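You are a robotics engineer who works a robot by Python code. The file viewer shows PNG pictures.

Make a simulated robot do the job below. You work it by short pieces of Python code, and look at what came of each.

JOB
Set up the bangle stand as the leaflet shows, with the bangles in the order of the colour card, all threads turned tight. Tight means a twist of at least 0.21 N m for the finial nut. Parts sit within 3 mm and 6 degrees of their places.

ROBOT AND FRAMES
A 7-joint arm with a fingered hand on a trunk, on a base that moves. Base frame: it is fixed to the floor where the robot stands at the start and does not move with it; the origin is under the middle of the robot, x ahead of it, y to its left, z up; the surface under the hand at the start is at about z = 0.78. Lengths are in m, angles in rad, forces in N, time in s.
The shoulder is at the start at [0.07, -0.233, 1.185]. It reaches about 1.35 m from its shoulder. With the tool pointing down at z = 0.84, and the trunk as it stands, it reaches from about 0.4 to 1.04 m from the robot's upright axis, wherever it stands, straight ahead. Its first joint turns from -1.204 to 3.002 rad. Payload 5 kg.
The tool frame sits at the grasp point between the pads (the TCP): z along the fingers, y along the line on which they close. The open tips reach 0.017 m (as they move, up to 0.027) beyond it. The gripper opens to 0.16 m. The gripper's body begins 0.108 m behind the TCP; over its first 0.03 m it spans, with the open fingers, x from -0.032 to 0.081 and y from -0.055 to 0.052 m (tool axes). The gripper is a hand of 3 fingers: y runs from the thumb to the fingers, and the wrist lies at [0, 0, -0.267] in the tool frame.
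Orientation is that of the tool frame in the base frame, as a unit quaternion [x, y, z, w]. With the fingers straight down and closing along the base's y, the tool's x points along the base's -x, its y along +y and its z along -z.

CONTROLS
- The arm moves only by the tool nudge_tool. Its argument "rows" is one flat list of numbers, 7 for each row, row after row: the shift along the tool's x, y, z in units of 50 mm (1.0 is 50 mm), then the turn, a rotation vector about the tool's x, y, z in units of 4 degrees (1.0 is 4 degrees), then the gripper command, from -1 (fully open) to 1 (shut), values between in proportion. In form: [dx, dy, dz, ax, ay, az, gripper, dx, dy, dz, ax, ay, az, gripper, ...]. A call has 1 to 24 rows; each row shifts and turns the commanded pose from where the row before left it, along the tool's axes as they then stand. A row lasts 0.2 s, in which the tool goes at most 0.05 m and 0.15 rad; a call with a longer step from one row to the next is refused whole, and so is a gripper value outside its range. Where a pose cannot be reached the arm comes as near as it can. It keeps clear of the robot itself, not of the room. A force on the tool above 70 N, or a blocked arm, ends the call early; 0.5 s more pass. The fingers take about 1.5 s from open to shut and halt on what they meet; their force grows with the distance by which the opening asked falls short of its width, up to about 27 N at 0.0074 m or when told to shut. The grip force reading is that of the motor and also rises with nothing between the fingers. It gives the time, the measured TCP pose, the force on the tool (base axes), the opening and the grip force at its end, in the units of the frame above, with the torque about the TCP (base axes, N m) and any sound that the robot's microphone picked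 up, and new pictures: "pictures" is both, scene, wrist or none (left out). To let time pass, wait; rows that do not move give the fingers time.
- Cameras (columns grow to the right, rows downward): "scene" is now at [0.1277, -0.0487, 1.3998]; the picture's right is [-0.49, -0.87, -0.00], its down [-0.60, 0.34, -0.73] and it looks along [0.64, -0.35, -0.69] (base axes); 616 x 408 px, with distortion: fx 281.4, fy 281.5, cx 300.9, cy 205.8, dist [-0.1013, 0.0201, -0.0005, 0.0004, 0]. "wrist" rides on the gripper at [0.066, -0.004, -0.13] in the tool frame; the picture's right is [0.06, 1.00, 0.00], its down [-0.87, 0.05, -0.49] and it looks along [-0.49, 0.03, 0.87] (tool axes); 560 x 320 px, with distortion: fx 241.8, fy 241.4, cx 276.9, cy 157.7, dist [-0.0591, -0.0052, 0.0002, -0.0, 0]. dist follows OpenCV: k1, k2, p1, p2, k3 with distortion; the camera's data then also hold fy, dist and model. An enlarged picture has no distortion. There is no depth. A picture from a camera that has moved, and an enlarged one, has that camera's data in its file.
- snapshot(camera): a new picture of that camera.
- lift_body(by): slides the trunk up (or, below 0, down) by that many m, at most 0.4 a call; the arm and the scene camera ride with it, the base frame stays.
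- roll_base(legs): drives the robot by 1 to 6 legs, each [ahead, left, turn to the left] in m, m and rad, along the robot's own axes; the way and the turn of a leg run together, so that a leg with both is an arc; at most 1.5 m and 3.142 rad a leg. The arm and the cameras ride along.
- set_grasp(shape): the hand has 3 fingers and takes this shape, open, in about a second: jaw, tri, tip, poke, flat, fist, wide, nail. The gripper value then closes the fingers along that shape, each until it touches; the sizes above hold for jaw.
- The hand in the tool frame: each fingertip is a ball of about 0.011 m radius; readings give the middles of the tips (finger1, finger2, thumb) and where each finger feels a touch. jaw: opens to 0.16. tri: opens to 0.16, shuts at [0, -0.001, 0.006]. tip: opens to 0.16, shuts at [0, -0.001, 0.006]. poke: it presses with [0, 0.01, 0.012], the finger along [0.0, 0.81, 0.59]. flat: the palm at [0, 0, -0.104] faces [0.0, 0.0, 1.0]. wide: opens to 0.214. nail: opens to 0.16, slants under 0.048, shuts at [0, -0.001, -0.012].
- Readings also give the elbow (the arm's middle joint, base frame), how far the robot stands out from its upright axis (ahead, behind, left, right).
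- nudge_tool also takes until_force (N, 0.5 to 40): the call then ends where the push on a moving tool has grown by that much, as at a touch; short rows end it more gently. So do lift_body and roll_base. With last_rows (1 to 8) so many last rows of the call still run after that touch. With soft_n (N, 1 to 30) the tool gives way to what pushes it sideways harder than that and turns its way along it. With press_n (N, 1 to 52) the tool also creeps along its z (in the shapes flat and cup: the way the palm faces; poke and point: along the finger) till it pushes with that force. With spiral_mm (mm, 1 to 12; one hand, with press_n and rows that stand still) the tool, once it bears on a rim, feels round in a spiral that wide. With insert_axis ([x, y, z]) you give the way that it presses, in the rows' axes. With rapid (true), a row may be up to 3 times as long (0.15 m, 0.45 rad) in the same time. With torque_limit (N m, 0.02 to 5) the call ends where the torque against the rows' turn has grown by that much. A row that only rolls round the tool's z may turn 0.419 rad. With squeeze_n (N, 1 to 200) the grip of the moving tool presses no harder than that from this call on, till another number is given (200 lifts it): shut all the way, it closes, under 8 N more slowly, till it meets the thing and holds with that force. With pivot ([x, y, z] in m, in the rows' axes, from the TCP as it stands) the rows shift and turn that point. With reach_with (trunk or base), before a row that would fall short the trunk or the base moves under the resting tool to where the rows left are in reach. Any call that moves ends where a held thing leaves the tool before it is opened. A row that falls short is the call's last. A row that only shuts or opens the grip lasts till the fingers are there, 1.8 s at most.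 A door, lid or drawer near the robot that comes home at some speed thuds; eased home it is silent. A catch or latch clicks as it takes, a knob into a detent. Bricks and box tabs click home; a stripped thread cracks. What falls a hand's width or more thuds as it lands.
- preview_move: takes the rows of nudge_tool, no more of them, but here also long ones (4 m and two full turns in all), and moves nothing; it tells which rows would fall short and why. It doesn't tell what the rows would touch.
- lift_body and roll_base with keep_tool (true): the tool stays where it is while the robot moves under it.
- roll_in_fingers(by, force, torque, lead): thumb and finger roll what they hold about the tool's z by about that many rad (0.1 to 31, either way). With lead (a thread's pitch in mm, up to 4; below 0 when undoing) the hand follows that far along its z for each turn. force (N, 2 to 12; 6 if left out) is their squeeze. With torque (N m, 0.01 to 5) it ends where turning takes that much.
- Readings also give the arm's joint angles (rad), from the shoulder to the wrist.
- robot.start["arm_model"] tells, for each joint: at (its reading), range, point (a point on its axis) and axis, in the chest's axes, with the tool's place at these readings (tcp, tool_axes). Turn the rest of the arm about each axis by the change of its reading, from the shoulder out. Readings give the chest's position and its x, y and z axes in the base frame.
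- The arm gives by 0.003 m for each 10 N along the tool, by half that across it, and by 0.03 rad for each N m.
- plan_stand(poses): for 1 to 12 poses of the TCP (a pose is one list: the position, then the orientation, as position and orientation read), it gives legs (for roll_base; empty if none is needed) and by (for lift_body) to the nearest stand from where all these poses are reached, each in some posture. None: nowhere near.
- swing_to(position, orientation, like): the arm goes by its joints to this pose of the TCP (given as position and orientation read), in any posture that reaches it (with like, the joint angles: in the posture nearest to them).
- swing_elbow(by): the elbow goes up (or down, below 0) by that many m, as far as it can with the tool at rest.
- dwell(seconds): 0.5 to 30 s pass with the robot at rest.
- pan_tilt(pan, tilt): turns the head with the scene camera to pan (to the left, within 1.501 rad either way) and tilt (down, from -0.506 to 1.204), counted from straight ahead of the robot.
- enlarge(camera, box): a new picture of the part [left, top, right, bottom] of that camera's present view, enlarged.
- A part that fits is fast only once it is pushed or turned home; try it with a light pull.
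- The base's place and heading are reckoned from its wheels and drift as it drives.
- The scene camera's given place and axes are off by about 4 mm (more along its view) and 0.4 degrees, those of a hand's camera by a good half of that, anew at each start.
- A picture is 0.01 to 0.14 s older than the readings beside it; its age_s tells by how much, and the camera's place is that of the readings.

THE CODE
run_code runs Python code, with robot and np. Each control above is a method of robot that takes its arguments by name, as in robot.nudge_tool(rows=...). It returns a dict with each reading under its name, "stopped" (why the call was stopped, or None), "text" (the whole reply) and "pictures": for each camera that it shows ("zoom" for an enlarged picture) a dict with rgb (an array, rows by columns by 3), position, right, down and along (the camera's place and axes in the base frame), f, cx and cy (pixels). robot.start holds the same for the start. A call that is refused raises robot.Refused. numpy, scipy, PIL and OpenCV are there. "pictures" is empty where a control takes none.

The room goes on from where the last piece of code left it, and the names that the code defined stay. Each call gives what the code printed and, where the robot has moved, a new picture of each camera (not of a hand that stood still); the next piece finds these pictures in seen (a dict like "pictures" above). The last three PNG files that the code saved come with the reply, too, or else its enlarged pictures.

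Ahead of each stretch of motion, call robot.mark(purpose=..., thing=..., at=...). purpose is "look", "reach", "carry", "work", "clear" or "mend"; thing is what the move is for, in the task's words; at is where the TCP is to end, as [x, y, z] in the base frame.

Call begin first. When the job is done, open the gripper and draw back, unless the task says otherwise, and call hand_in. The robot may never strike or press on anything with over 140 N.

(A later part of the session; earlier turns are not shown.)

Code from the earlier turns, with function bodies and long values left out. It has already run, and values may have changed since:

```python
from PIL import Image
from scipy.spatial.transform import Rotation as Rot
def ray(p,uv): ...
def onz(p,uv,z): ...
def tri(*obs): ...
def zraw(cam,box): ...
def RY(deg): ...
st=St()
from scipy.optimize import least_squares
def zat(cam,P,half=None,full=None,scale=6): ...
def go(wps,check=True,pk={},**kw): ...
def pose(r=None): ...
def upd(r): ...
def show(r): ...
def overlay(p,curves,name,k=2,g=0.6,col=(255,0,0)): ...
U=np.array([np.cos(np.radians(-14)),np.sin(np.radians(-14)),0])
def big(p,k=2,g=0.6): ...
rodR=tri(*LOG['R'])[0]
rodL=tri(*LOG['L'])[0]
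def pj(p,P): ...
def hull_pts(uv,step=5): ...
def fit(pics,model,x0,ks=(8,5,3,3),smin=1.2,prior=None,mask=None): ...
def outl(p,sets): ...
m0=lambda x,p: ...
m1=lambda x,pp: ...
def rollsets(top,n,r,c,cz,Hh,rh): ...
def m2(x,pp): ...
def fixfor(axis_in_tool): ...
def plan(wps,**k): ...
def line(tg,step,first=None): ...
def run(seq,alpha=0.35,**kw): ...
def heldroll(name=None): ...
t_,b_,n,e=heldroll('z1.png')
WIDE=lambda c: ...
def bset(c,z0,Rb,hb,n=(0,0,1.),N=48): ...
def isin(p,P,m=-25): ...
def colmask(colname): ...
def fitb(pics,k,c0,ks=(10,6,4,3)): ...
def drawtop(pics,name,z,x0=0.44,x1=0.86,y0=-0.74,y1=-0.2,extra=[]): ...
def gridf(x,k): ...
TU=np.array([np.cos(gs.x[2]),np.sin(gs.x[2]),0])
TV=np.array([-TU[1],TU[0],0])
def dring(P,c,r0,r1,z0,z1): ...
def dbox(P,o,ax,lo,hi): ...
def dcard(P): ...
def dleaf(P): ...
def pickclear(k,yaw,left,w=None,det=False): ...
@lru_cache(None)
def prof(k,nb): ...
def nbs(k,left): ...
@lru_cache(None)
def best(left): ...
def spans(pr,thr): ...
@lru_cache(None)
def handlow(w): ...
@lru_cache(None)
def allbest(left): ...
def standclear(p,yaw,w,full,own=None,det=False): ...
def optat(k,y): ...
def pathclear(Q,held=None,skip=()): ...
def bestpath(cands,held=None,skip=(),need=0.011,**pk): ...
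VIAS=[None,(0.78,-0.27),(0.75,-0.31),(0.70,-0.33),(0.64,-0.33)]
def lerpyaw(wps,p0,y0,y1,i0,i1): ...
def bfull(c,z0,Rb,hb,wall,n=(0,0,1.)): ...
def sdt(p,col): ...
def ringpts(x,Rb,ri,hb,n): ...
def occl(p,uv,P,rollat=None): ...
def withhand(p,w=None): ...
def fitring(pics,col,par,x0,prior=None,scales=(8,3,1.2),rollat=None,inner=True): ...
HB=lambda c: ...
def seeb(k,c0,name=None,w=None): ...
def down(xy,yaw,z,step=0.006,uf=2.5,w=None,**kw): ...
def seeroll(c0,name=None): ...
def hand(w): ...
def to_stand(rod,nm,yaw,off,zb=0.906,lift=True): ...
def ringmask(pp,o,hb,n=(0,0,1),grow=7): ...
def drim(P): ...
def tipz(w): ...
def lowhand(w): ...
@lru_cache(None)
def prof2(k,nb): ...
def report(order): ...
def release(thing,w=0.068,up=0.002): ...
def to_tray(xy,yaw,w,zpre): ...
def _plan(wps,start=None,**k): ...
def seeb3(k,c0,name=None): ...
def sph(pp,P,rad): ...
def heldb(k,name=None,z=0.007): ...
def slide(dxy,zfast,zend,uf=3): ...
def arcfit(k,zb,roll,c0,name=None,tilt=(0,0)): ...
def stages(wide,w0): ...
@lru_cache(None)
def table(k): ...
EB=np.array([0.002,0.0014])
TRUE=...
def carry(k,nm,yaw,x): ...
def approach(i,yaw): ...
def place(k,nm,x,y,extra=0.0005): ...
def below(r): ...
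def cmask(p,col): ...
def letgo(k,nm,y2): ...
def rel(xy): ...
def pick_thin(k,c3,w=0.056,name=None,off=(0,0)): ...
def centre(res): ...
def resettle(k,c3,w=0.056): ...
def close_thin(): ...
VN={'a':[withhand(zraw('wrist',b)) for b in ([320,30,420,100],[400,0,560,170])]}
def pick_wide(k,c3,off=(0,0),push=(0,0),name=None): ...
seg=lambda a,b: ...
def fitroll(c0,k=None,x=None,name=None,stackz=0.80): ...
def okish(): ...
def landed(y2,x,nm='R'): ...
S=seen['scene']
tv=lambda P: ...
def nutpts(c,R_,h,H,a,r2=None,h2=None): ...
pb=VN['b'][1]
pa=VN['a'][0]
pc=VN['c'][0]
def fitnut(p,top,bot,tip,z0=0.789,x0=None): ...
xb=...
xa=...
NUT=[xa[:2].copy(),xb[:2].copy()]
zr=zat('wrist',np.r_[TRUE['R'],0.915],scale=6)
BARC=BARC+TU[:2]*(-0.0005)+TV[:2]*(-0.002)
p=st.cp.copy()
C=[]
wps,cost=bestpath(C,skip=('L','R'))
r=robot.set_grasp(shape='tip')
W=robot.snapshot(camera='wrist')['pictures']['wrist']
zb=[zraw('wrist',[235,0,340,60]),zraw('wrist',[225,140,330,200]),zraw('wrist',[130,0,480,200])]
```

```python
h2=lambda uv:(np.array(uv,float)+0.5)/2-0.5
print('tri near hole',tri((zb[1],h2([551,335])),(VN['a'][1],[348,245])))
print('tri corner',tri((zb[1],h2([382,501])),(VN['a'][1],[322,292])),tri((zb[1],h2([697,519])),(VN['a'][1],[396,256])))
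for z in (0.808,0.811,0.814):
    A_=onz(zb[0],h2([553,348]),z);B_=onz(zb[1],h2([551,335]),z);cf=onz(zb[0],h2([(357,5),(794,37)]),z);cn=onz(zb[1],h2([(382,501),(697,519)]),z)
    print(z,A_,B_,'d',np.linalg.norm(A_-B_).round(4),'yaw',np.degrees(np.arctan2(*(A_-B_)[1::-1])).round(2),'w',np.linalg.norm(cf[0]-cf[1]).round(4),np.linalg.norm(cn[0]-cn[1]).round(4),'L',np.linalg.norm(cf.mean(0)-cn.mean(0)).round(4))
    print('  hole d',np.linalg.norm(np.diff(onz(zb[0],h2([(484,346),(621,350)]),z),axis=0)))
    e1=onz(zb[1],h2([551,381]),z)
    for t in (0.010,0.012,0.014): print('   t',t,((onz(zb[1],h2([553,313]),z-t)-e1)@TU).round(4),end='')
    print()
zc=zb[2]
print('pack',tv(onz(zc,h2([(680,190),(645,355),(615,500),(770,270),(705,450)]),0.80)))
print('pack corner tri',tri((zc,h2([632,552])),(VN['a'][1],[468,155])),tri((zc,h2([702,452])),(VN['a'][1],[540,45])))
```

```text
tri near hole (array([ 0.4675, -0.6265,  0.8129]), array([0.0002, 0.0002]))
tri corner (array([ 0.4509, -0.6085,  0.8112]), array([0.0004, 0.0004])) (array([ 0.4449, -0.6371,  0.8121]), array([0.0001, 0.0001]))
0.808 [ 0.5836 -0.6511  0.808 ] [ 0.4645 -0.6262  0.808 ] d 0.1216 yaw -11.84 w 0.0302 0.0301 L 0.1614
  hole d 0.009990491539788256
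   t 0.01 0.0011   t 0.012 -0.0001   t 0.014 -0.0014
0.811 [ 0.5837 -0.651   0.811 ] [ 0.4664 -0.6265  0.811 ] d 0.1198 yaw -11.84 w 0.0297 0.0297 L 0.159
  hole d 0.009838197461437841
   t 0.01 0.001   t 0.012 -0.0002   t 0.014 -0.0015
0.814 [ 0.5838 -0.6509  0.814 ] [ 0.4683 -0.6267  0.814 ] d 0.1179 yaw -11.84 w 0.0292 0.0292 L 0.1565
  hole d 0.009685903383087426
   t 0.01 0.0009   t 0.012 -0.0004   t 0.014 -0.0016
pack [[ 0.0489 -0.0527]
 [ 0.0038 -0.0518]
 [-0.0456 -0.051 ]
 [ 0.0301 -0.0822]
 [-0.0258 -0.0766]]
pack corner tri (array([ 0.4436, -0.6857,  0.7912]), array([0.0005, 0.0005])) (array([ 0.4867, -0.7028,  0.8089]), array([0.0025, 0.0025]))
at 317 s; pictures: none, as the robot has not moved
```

```python
p,R=pose();cm=np.array([0.525,-0.6387]);tgt=rel(cm-(R@np.r_[EB,0])[:2]);Rt=RY(168.2);st.yawhint=168.2;print(tgt,st.cp)
q=st.cp.copy()
L=[(0.871,0.135,0.3),(0.864,0.112,0.7),(0.855,0.09,1),(0.845,0.068,1),(0.835,0.046,1),(0.826,0.046,1),(0.819,0.046,1),(0.814,0.046,1),(0.812,0.046,1)]
r=run([(np.r_[q[:2]+(tgt-q[:2])*f,z],Rt,w) for z,w,f in L],alpha=0,squeeze_n=15);show(r);print(r['fingertips'])
zb=[zraw('wrist',[225,0,345,68]),zraw('wrist',[225,185,330,245])]
for i,q in enumerate(zb): Image.fromarray(big(q,2,0.55)).save('abc'[i]+'.png')
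```

```text
[ 0.5236 -0.6375] [ 0.5252 -0.637   0.8746]
t 319.1 p [ 0.5227 -0.6374  0.8116] yaw 168.3 z [0.0003 0.0054] F [0.2, -0.3, -0.8] T [0.01, -0.01, 0.0] open 0.0462 gf 0.1 stop None {}
[[0.0149, 0.0294, 0.006], [-0.0151, 0.0315, 0.0067], [0.0001, -0.037, 0.0046]]
at 319 s; pictures: scene, wrist, a.png, b.png
```

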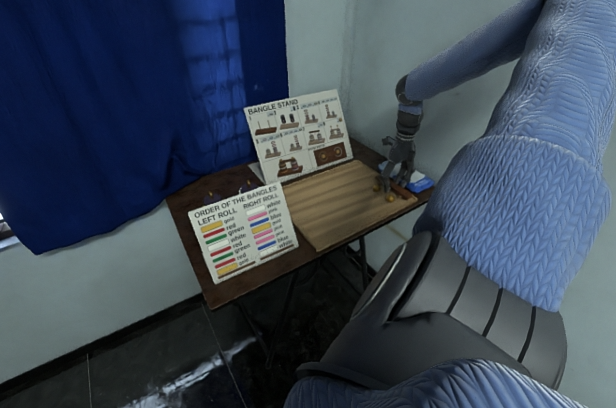

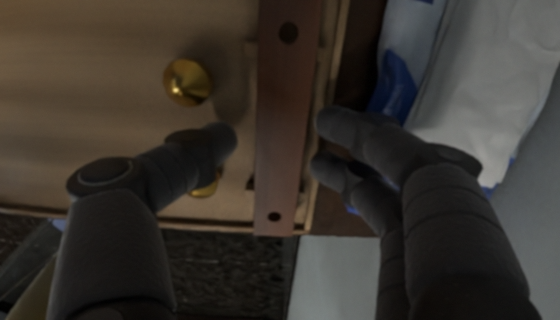

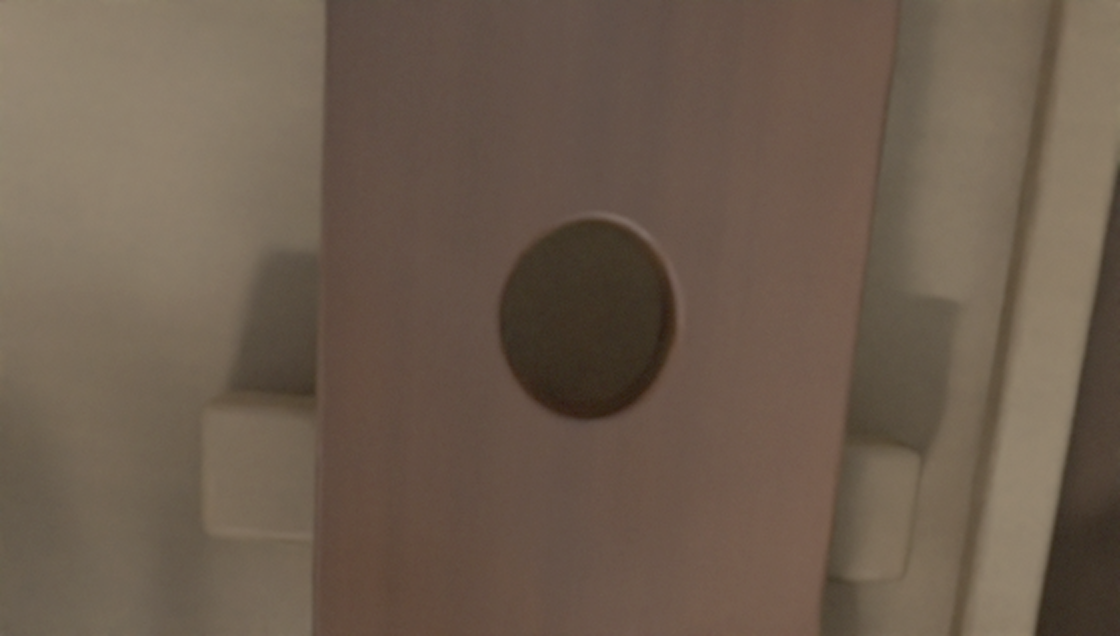

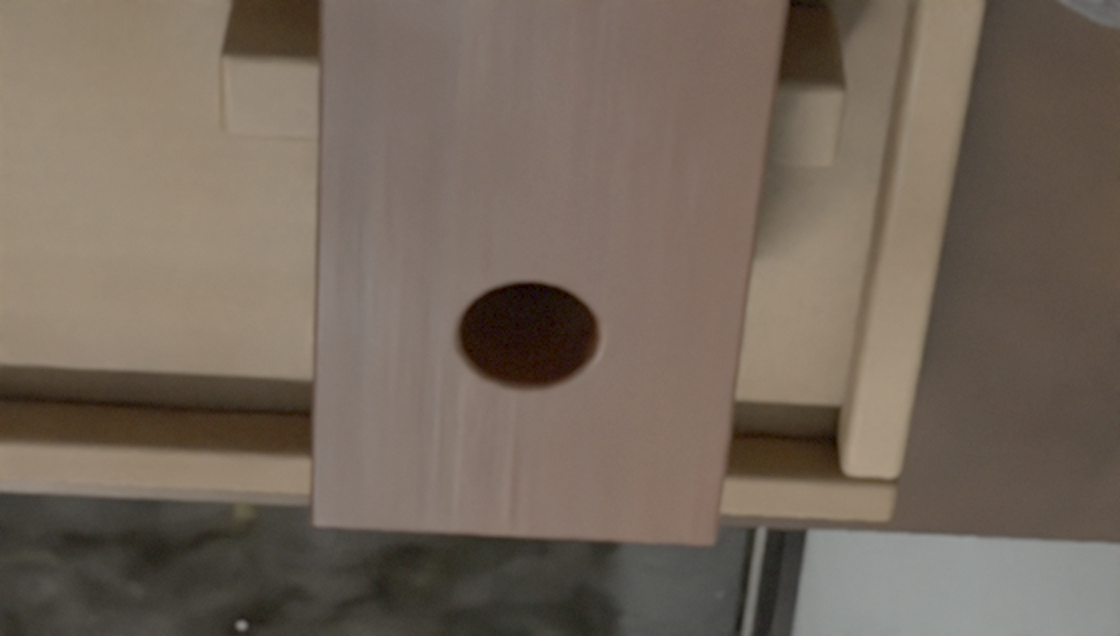

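```python
def holes_tool(zb,uvA,uvB):
    p,R=pose();o=R.T@(np.array(zb[0]['position'])-p);a=R.T@ray(zb[0],h2(uvA))[0];b=R.T@ray(zb[1],h2(uvB))[0]
    f=lambda z:(o+a*(z-o[2])/a[2],o+b*(z-o[2])/b[2])
    from scipy.optimize import brentq
    z=brentq(lambda z:np.linalg.norm(f(z)[0]-f(z)[1])-0.12,-0.05,0.1);return f(z)
A_,B_=holes_tool(zb,[588,318],[529,335]);print(A_,B_)
assert -0.002<A_[2]<0.004 and abs(A_[1])<0.004
r=robot.nudge_tool(rows=[0,0,0,0,0,0,1]*2,squeeze_n=15);upd(r);show(r);st.w=0;print(r['fingertips'],below(r))
zb=[zraw('wrist',[225,0,345,68]),zraw('wrist',[225,185,330,245])]
for i,q in enumerate(zb): Image.fromarray(big(q,2,0.55)).save('abc'[i]+'.png')
```

```text
[0.0623 0.0018 0.0009] [-0.0577  0.002   0.0009]
t 320.7 p [ 0.5231 -0.6376  0.8115] yaw 168.3 z [0.0003 0.0054] F [0.3, 0.1, -0.9] T [0.01, 0.01, 0.0] open 0.0256 gf 15.0 stop None {'mean force': [0.14, -0.08, -0.08], 'touch': [[0.0149, 0.0149, 0.0064], [-0.0149, 0.0152, 0.0063], [0.0005, -0.0151, 0.0054]]}
[[0.015, 0.0227, 0.0061], [-0.015, 0.0224, 0.0055], [0.0002, -0.0247, 0.0038]] [0.0003, 0.0008, 0.0016]
at 321 s; pictures: scene, wrist, a.png, b.png
```

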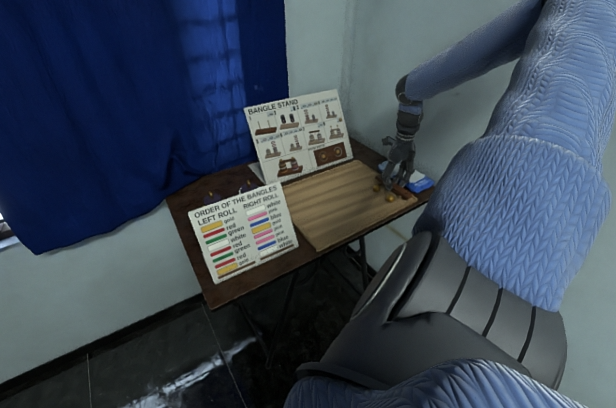

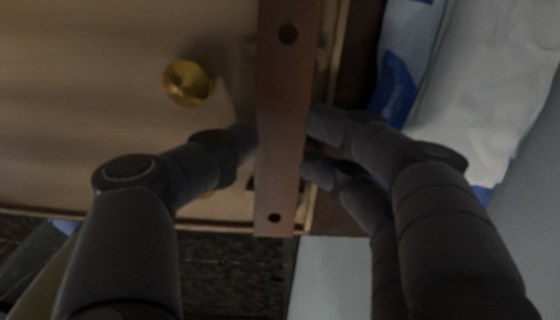

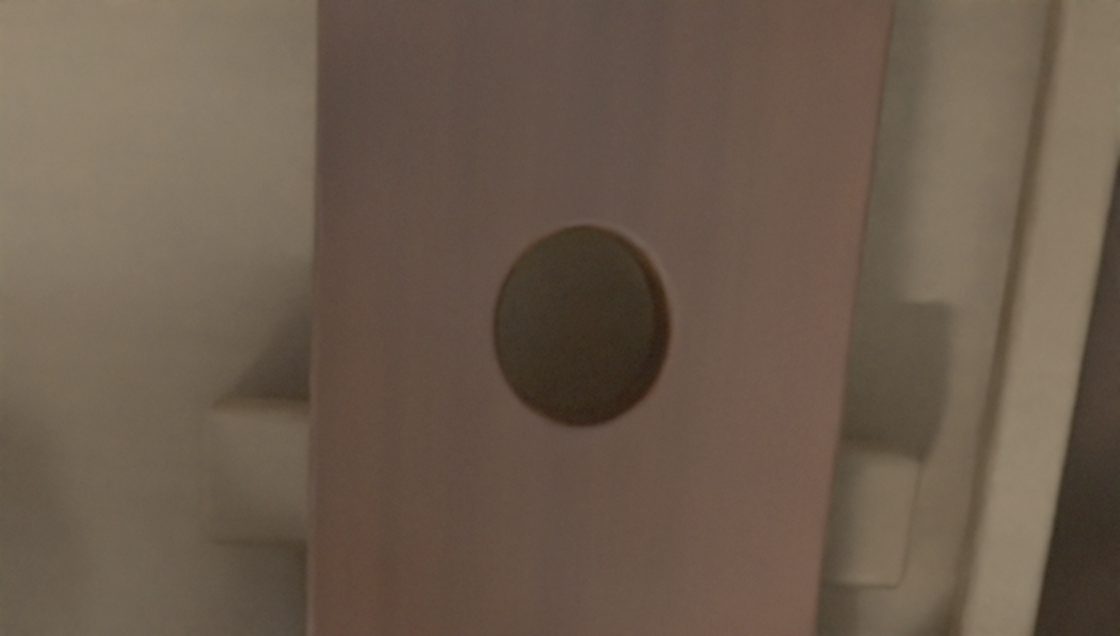

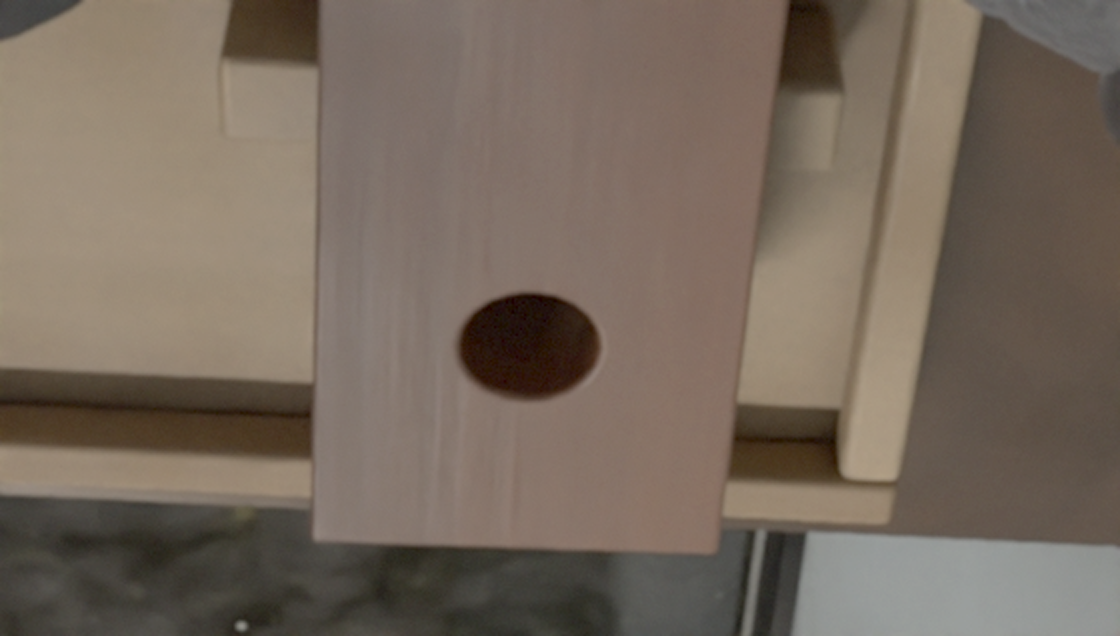

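```python
A_,B_=holes_tool(zb,[583,326],[531,346]);print(A_,B_)
_hand0=hand
BARS=np.array([[x_,y_,0.007,0.009] for x_ in np.linspace(-0.074,0.074,11) for y_ in (-0.009,0.009)])
def hand(w): return np.vstack([_hand0(0.026),BARS])
MID=(rodL[:2]+rodR[:2])/2;H=MID+U[:2]*0.026
robot.mark(purpose='carry',thing='top bar onto both rods',at=[*MID,0.907])
p=st.cp.copy();C=[]
for via in [None,(0.78,-0.33),(0.74,-0.38),(0.80,-0.29)]:
    for h1 in (0.965,0.985):
        for h2 in (0.88,0.92,0.96):
            wps=[((p[0],p[1],p[2]+0.012),0,0,0.004),((p[0],p[1],h2),0,0,min(0.08,h2-p[2]-0.02))]
            if via: wps.append(((*via,h1),0,0,0.08))
            wps+=[((H[0],H[1],h1),0,0,h1-0.948),((H[0],H[1],0.945),0,0)]
            C.append(lerpyaw(wps,p,st.yaw,75.3,1,len(wps)-2))
wps,cost=bestpath(C);print([np.round(w[0],3) for w in wps])
hand=_hand0
assert cost<1.2
r=go(wps,pk=dict(amax=0.3));print(r['fingertips'])
p,R=pose();W=st.W
zb=[zraw('wrist',[255,0,375,68]),zraw('wrist',[240,175,345,235])]
for i,q in enumerate(zb): Image.fromarray(big(q,2,0.55)).save('abc'[i]+'.png')
```

```text
[0.0618 0.0016 0.0003] [-0.0582  0.0022  0.0003]
path {'card': 52, 'leaf': 112, 'L': 10, 'R': 11} 19 rows 0.67
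[array([ 0.524, -0.638,  0.824]), array([ 0.524, -0.638,  0.88 ]), array([ 0.74 , -0.38 ,  0.965]), array([ 0.825, -0.134,  0.965]), array([ 0.825, -0.134,  0.945])]
19 rows; err [ 0.0012 -0.0022  0.0002] t 325.1 p [ 0.8266 -0.136   0.9452] yaw 75.2 z [0.0015 0.0017] F [0.2, 0.3, -0.3] T [-0.02, 0.0, 0.03] open 0.0256 gf 15.3 stop None {'touch': [[0.0152, 0.0153, 0.0067], [-0.0147, 0.0153, 0.0056], [0.0003, -0.0151, 0.005]]}
[[0.015, 0.0227, 0.0061], [-0.015, 0.0224, 0.0055], [0.0002, -0.0247, 0.0038]]
at 325 s; pictures: scene, wrist, a.png, b.png
```

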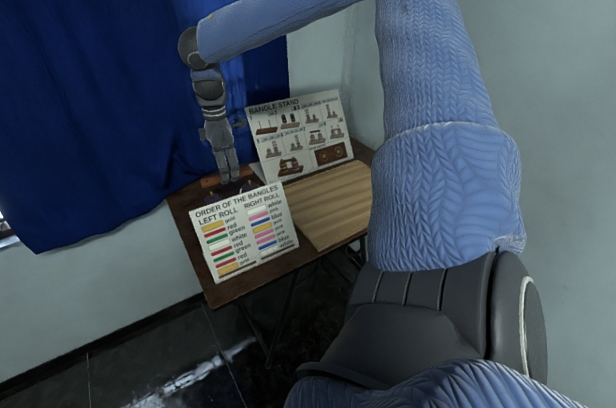

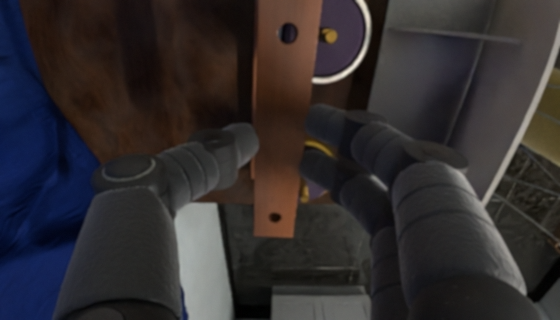

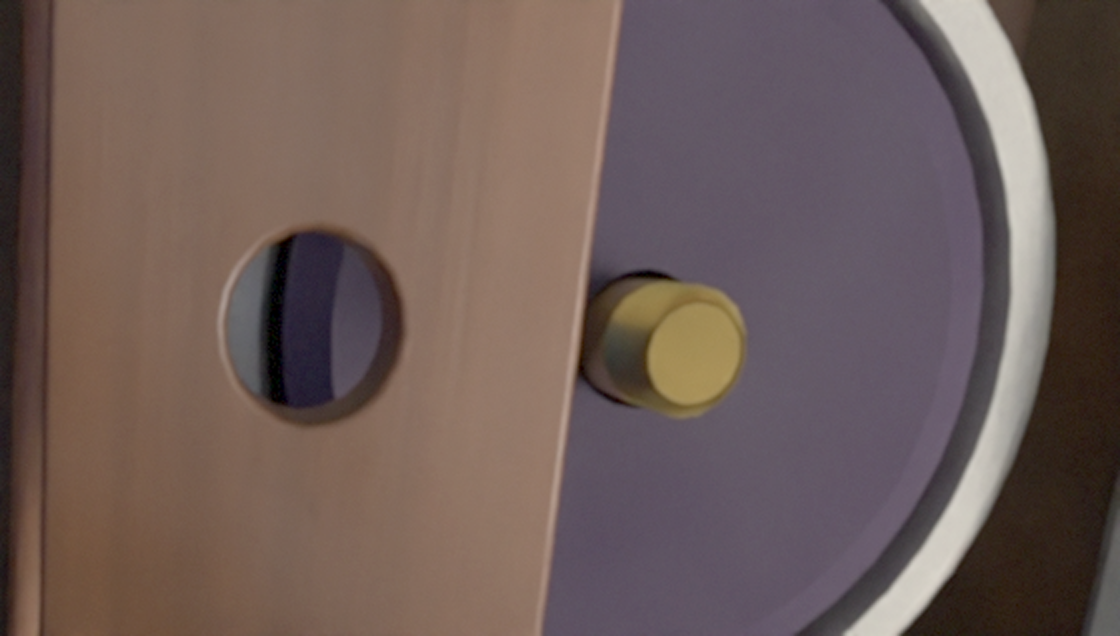

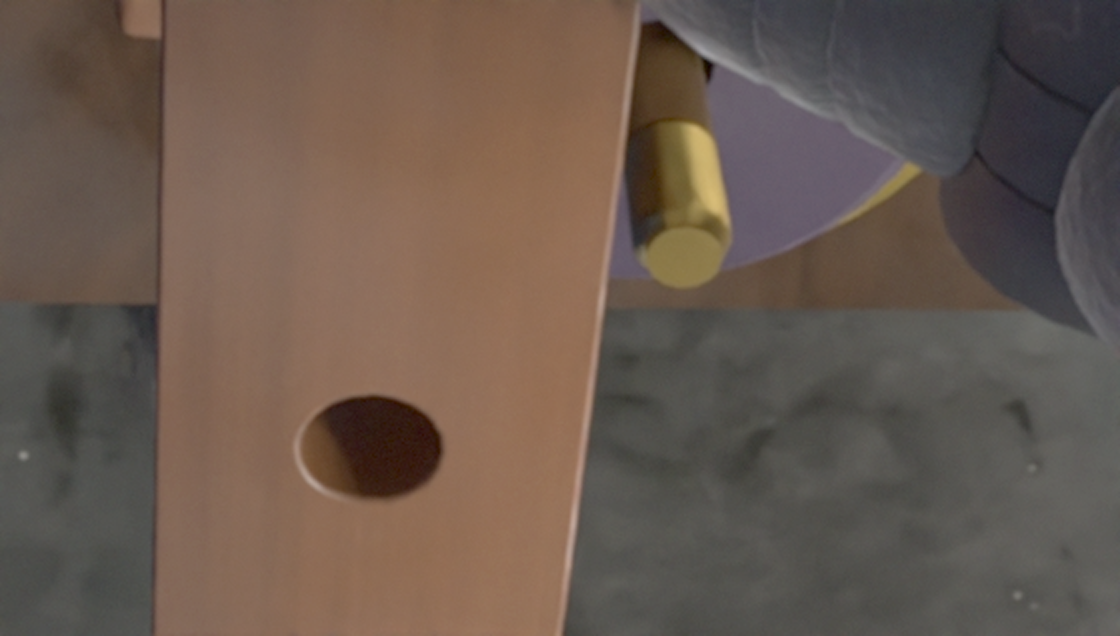

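```python
A_,B_=holes_tool(zb,[314,326],[369,448]);a_,b_=holes_tool(zb,[695,353],[683,257]);print(A_,B_,'\n',a_,b_)
p,R=pose();print('rod tips',p+R@a_,p+R@b_)
dt=(a_+b_-A_-B_)/2;ang=np.arctan2(*(a_-b_)[1::-1])-np.arctan2(*(A_-B_)[1::-1]);print('shift',dt,'turn about tool z deg',np.degrees(ang))
print('tip dia',np.linalg.norm(np.diff(onz(zb[0],h2([(647,351),(742,354)]),(p+R@a_)[2]),axis=0)),np.linalg.norm(np.diff(onz(zb[0],h2([(692,283),(688,418)]),(p+R@a_)[2]-0.002),axis=0)))
print(st.cp-p,Rot.from_matrix(st.cR.T@R).as_rotvec(degrees=True))
```

```text
Traceback (most recent call last):
  File "code136", line 1, in <module>
    A_,B_=holes_tool(zb,[314,326],[369,448]);a_,b_=holes_tool(zb,[695,353],[683,257]);print(A_,B_,'\n',a_,b_)
          ~~~~~~~~~~^^^^^^^^^^^^^^^^^^^^^^^^
  File "code134", line 2, in holes_tool
    p,R=pose();o=R.T@(np.array(zb[0]['position'])-p);a=R.T@ray(zb[0],h2(uvA))[0];b=R.T@ray(zb[1],h2(uvB))[0]
                                                                     ~~^^^^^
TypeError: 'float' object is not callable
at 325 s; pictures: none, as the robot has not moved
```

```python
def half(uv): return (np.array(uv,float)+0.5)/2-0.5
def holes_tool(zb,uvA,uvB):
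    p,R=pose();o=R.T@(np.array(zb[0]['position'])-p);a=R.T@ray(zb[0],half(uvA))[0];b=R.T@ray(zb[1],half(uvB))[0]
    f=lambda z:(o+a*(z-o[2])/a[2],o+b*(z-o[2])/b[2])
    from scipy.optimize import brentq
    z=brentq(lambda z:np.linalg.norm(f(z)[0]-f(z)[1])-0.12,-0.05,0.1);return f(z)
A_,B_=holes_tool(zb,[314,326],[369,448]);a_,b_=holes_tool(zb,[695,353],[683,257]);print(A_,B_,'\n',a_,b_)
p,R=pose();print('rod tips',p+R@a_,p+R@b_)
dt=(a_+b_-A_-B_)/2;ang=np.arctan2(*(a_-b_)[1::-1])-np.arctan2(*(A_-B_)[1::-1]);print('shift',dt,'turn about tool z deg',np.degrees(ang))
print('tip dia',np.linalg.norm(np.diff(onz(zb[0],half([(647,351),(742,354)]),(p+R@a_)[2]),axis=0)),np.linalg.norm(np.diff(onz(zb[0],half([(692,283),(688,418)]),(p+R@a_)[2]-0.002),axis=0)))
print(st.cp-p,Rot.from_matrix(st.cR.T@R).as_rotvec(degrees=True))
```

```text
[0.0621 0.0017 0.0003] [-0.0579  0.0019  0.0003] 
 [0.0615 0.0279 0.0235] [-0.0585  0.0262  0.0235]
rod tips [ 0.784  -0.1883  0.9215] [ 0.8162 -0.0727  0.9218]
shift [-0.0007  0.0252  0.0232] turn about tool z deg 0.9124999966234812
tip dia 0.006278515518710237 0.008046139974836919
[-0.0008  0.0015 -0.0001] [ 0.0369 -0.0752  0.0653]
at 325 s; pictures: none, as the robot has not moved
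```

```python
q=st.cp.copy();d=R@np.r_[dt[:2]-[0.0002,0.0002],0];tg=q+d+0.5*(p-q)*[1,1,0]
YB=74.35;st.yawhint=YB
r=run([(q+(tg-q)*f-[0,0,z],RY(75.2+(YB-75.2)*f),0) for f,z in ((0.3,0.001),(0.75,0.003),(1,0.005),(1,0.007))],alpha=0);show(r)
zb=[zraw('wrist',[240,0,340,57]),zraw('wrist',[200,130,360,222])]
for i,q in enumerate(zb): Image.fromarray(big(q,2,0.55)).save('abc'[i]+'.png')
print(pose()[0]-p-d)
```

```text
t 326.4 p [ 0.8012 -0.1287  0.937 ] yaw 74.2 z [0.0015 0.0041] F [0.4, 0.1, 0.4] T [0.04, 0.04, 0.0] open 0.0256 gf 15.1 stop None {'touch': [[0.0151, 0.0148, 0.0063], [-0.0155, 0.0149, 0.0056], [0.0, -0.0156, 0.0052]]}
[-0.0014  0.0002 -0.0081]
at 326 s; pictures: scene, wrist, a.png, b.png
```

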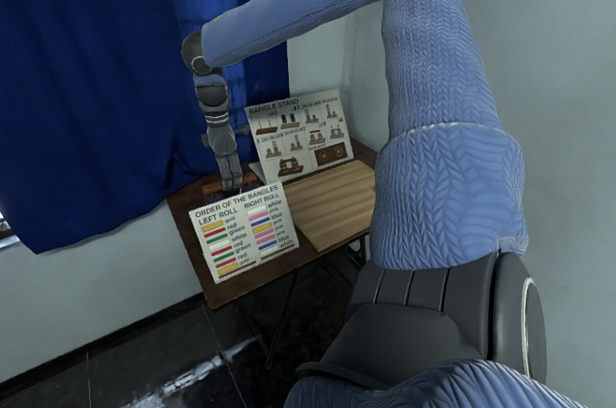

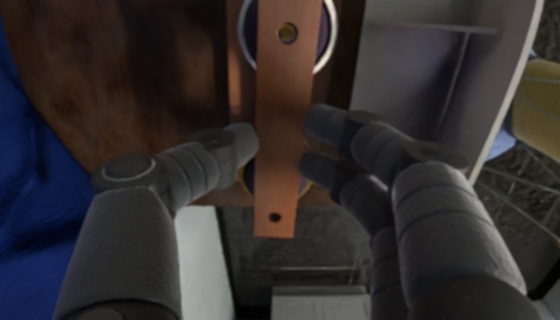

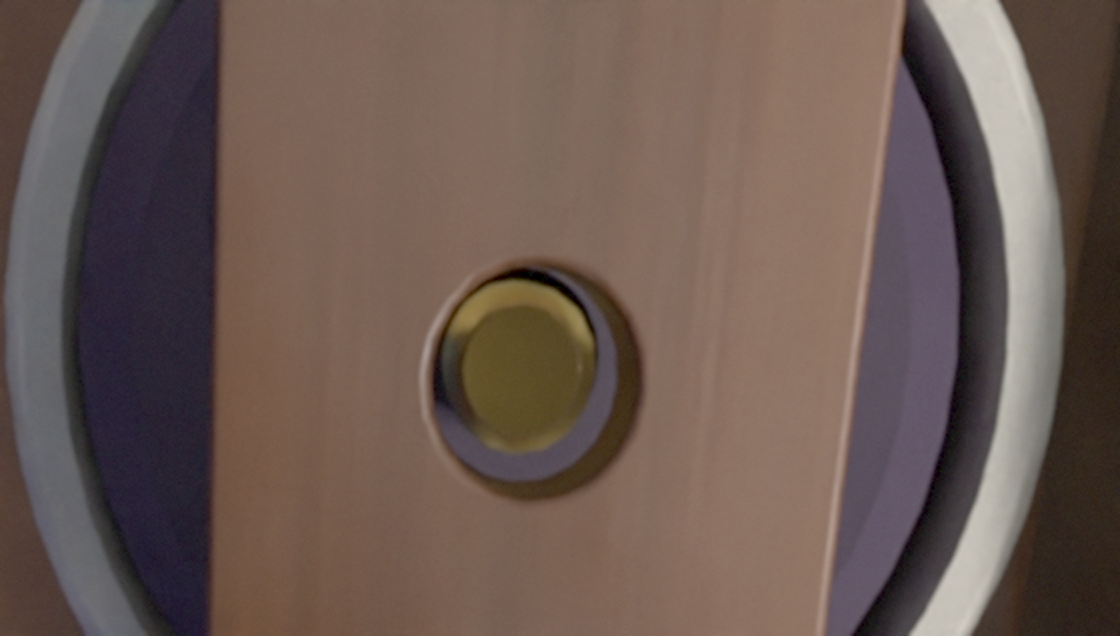

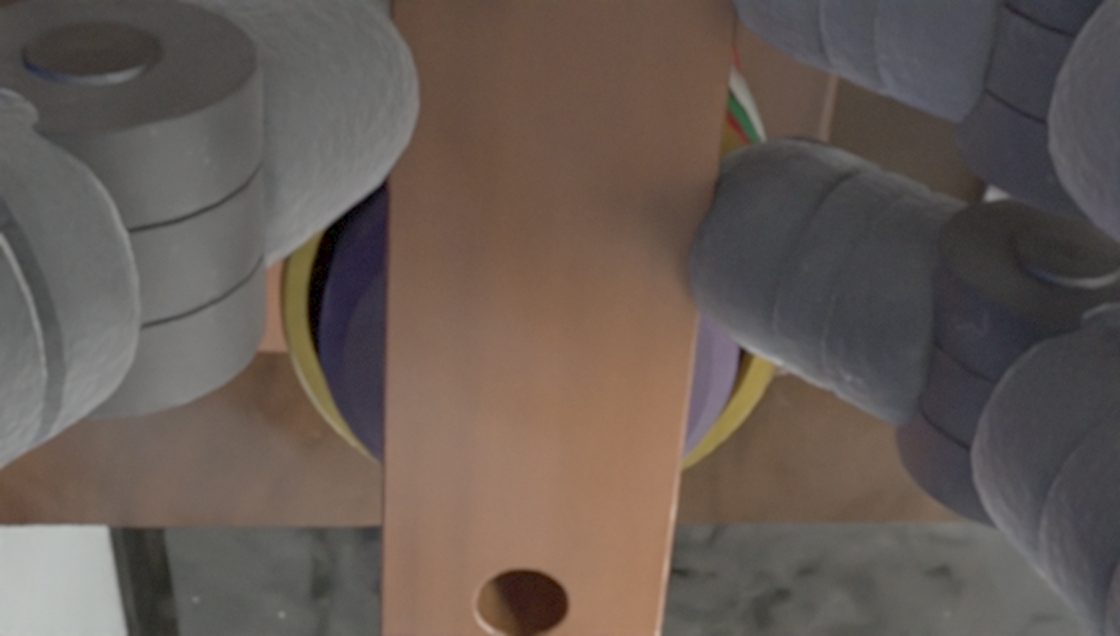

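```python
p,R=pose();q=st.cp.copy();q[:2]=0.5*(q[:2]+p[:2]);print(st.cp-p)
Z=[0.935,0.932,0.929,0.925,0.921,0.917,0.913,0.910,0.9075,0.9055,0.904]
r=run([(np.r_[q[:2],z],RY(YB),0) for z in Z],alpha=0,until_force=5,soft_n=2);show(r);print(r['text'][:600])
zb=[zraw('wrist',[240,0,340,57]),zraw('wrist',[200,150,360,242])]
for i,q in enumerate(zb): Image.fromarray(big(q,2,0.55)).save('abc'[i]+'.png')
```

```text
[0.001  0.0006 0.001 ]
t 329.0 p [ 0.8004 -0.1277  0.9088] yaw 74.2 z [-0.0001  0.0027] F [-0.2, -1.0, 0.8] T [0.0, 0.01, 0.01] open 0.0257 gf 14.9 stop stopped in row 11: the force on the tool changed by as much as was asked; the commanded pose now lies on the row's line, as far along as the tool got {'touch': [[0.0151, 0.0144, 0.0063], [-0.0149, 0.0155, 0.0058], [-0.0001, -0.0146, 0.005]]}
time: 329.0
position: [0.8024, -0.1285, 0.9075]
orientation: [-0.604, 0.797, 0.001, 0.002]
ft_force: [-0.2, -1.0, 0.8]
ft_torque: [0.0, 0.01, 0.01]
opening: 0.0257
grasp_force: 14.9
shape: tip
fingertips: [[0.015, 0.0227, 0.0061], [-0.015, 0.0224, 0.0055], [0.0002, -0.0247, 0.0038]]
touch: [[0.0151, 0.0144, 0.0063], [-0.0149, 0.0155, 0.0058], [-0.0001, -0.0146, 0.005]]
joint angles: [-0.646, 2.224, 0.405, 1.906, -1.072, 0.361, -0.344]
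elbow: [0.4639, -0.346, 1.4471]
joints allow a turn about the tool's z of: [3.316, -2.793]
trunk travel left (down, up): [-0.574, 0.366]
robot x, y, heading: [0.
at 329 s; pictures: scene, wrist, a.png, b.png
```

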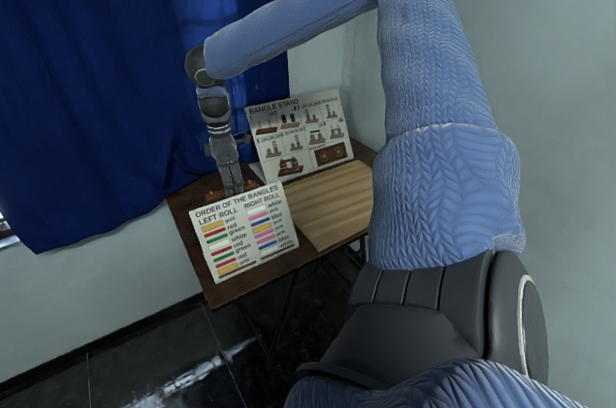

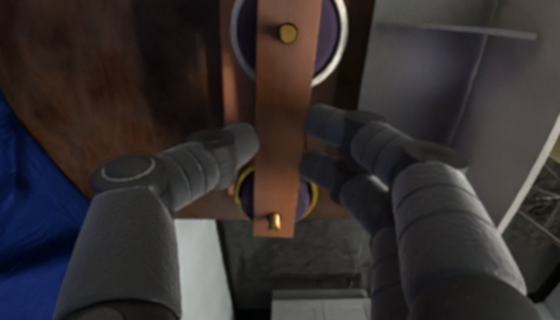

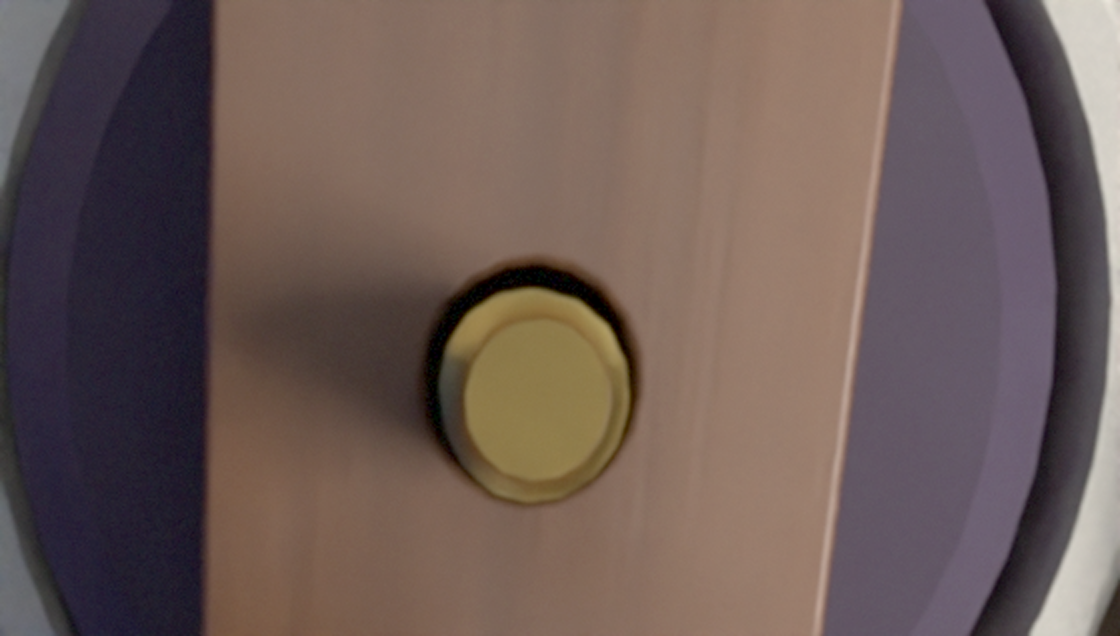

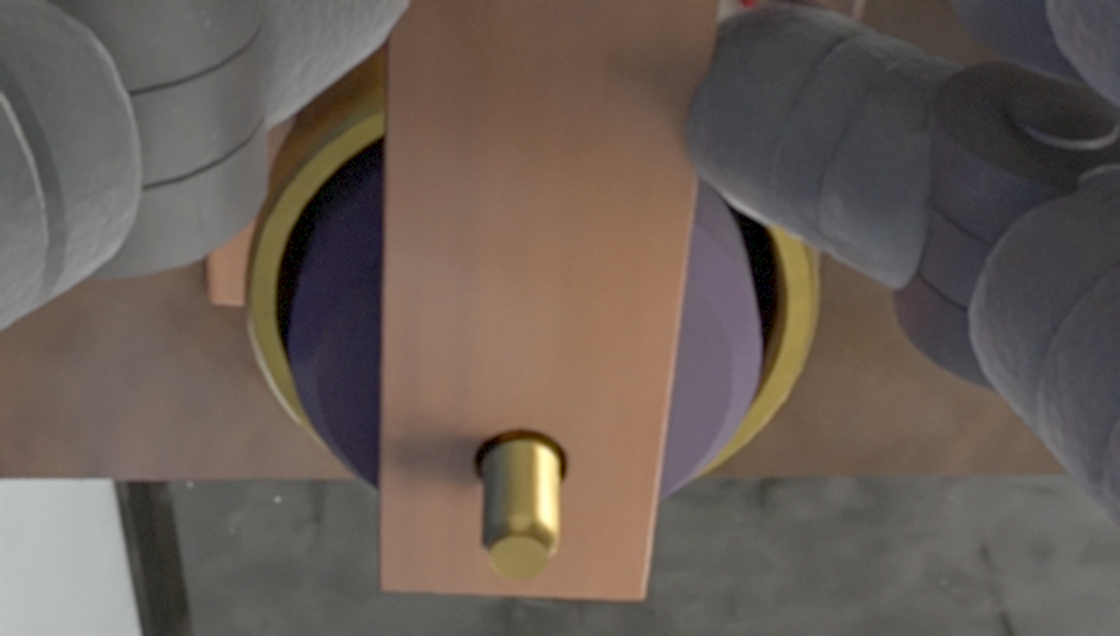

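```python
a_,b_=holes_tool(zb,[538,399],[520,557]);p,R=pose();print(a_,b_,p+R@a_,p+R@b_)
ROD2={'R':(p+R@(a_-np.r_[EB,0])),'L':(p+R@(b_-np.r_[EB,0]))};print(ROD2)
assert a_[2]<-0.012
q=st.cp.copy();robot.mark(purpose='clear',thing='top bar',at=[q[0],q[1],0.96])
r=run([(q,RY(YB),0.042)],alpha=0);show(r);print(r['fingertips'])
zb=[zraw('wrist',[240,0,340,57]),zraw('wrist',[200,150,360,242])]
for i,q in enumerate(zb): Image.fromarray(big(q,2,0.55)).save('abc'[i]+'.png')
def fitnut2(p,top,bot,tip): return fitnut(p,top,bot,tip)
Image.fromarray(np.vstack([big(q,1,0.55) for q in VN['d']])).save('c.png')
```

```text
[ 0.0618  0.0013 -0.0125] [-0.0582  0.0019 -0.0125] [ 0.7824 -0.1869  0.9212] [ 0.8144 -0.0712  0.9215]
{'R': array([ 0.7843, -0.1853,  0.9212]), 'L': array([ 0.8163, -0.0697,  0.9215])}
t 329.6 p [ 0.8004 -0.1277  0.9085] yaw 74.2 z [0.0006 0.0028] F [0.4, -0.2, 0.0] T [0.02, 0.06, 0.03] open 0.0286 gf 0.0 stop None {'touch': [None, None, [-0.0002, -0.0147, 0.0051]]}
[[0.0149, 0.0248, 0.0066], [-0.0151, 0.0254, 0.0056], [0.0001, -0.027, 0.0047]]
at 330 s; pictures: scene, wrist, a.png, b.png, c.png
```

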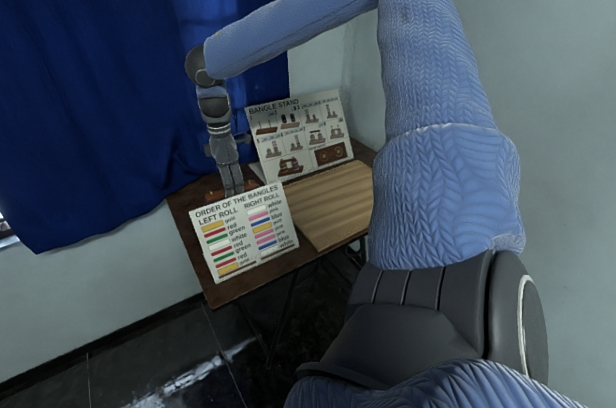

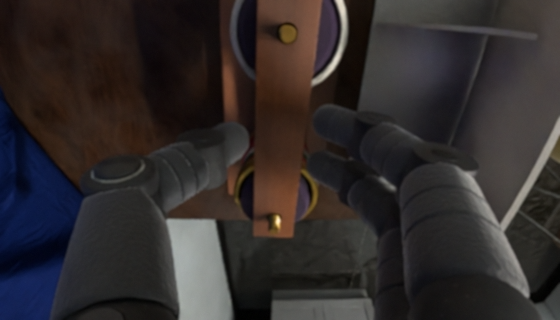

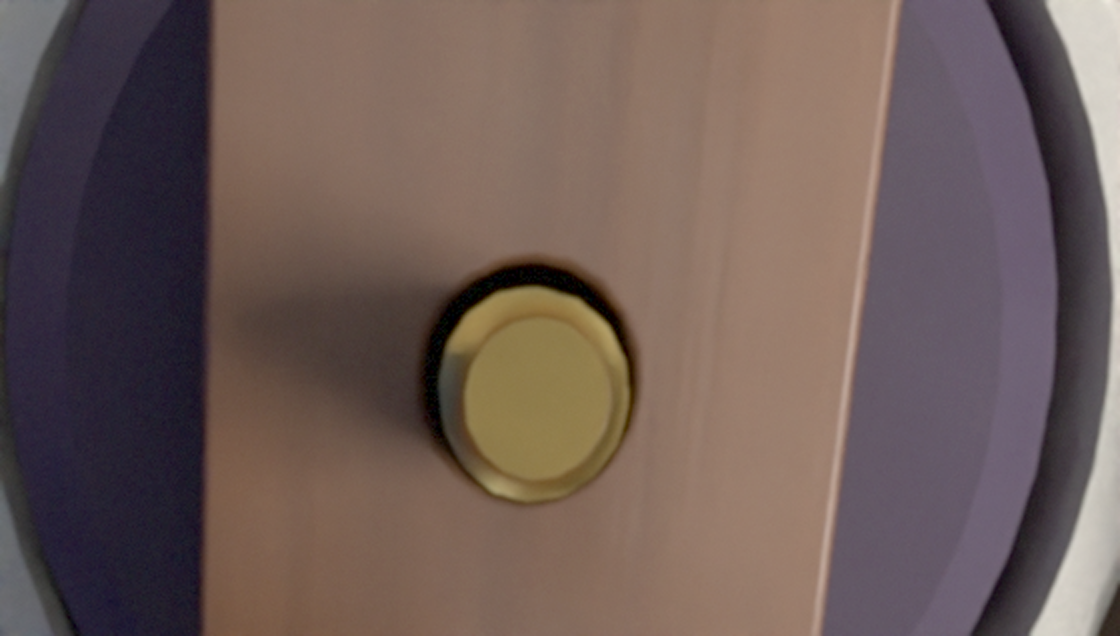

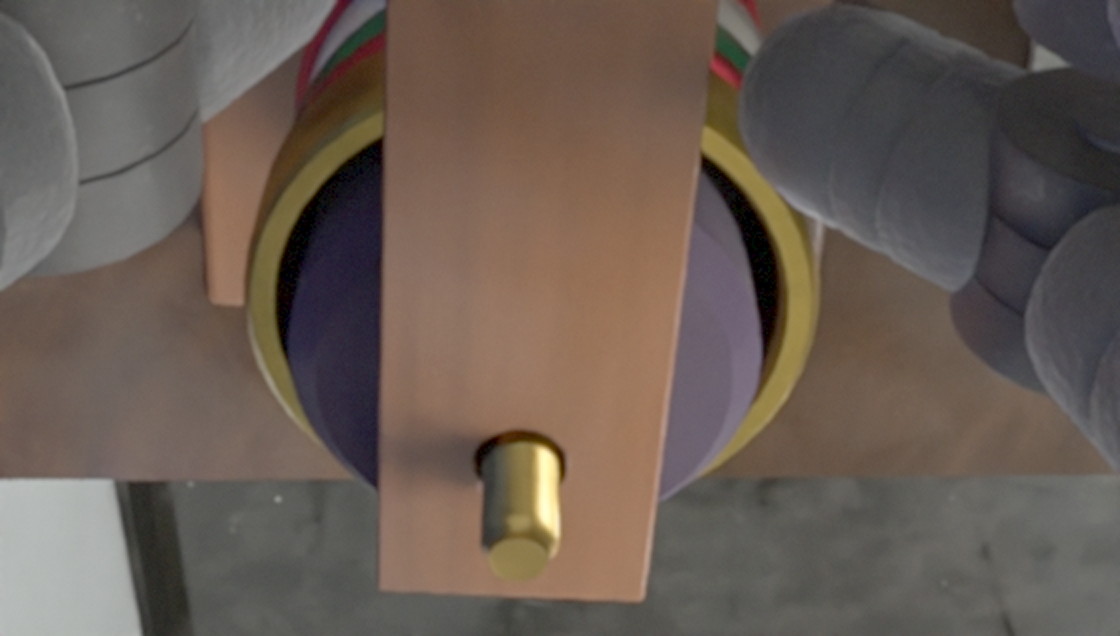

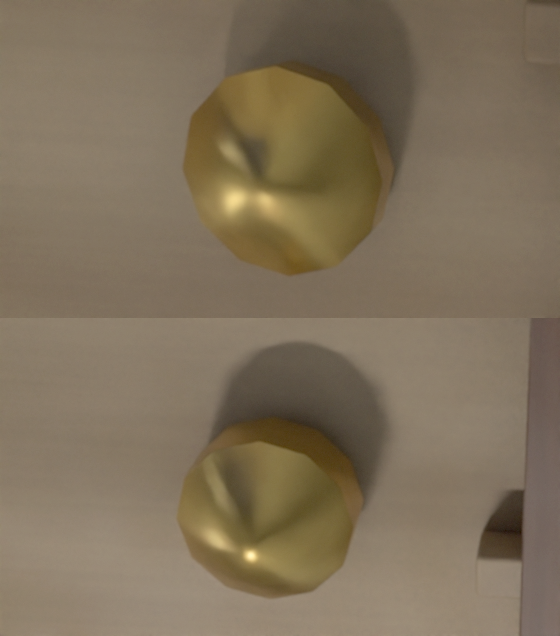

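```python
NR,NH,NT=0.0142,0.010,0.021
def nutfit(pics,c0,a0=18,zfree=False,name=None,dims=False,mask=None):
    best=None
    def model(x,p):
        c=np.r_[x[:2],c0[2]+(x[3] if zfree else 0)]
        return [np.vstack(nutpts(c,NR+(x[4] if dims else 0),NH+(x[5] if dims else 0),NT,np.radians(a0)+x[2]*50))]
    x,e,M=fit(pics,model,[*c0[:2],0,0,0,0],ks=(22,12,6,3,3),prior=lambda x:np.array([x[3]/0.01,x[4]/0.01,x[5]/0.01]),mask=mask)
    c=np.r_[x[:2],c0[2]+(x[3] if zfree else 0)];ang=(a0+np.degrees(x[2]*50))%30
    if name: overlay(pics[0],model(x,pics[0]),name)
    print('nut',c,'ang %.1f e %.2f'%(ang,e),x[4:] if dims else '');return c,ang
N0,ang0=nutfit([VN['d'][0]],np.r_[NUT[0],0.789],name='a.png',dims=True)
N1,ang1=nutfit([VN['d'][1]],np.r_[NUT[1],0.789],name='b.png',dims=True)
```

```text
nut [ 0.5651 -0.5891  0.789 ] ang 18.6 e 0.24 [-0.      0.0004]
nut [ 0.4966 -0.5779  0.789 ] ang 17.0 e 0.48 [-0.0026  0.0067]
at 330 s; pictures: a.png, b.png
```

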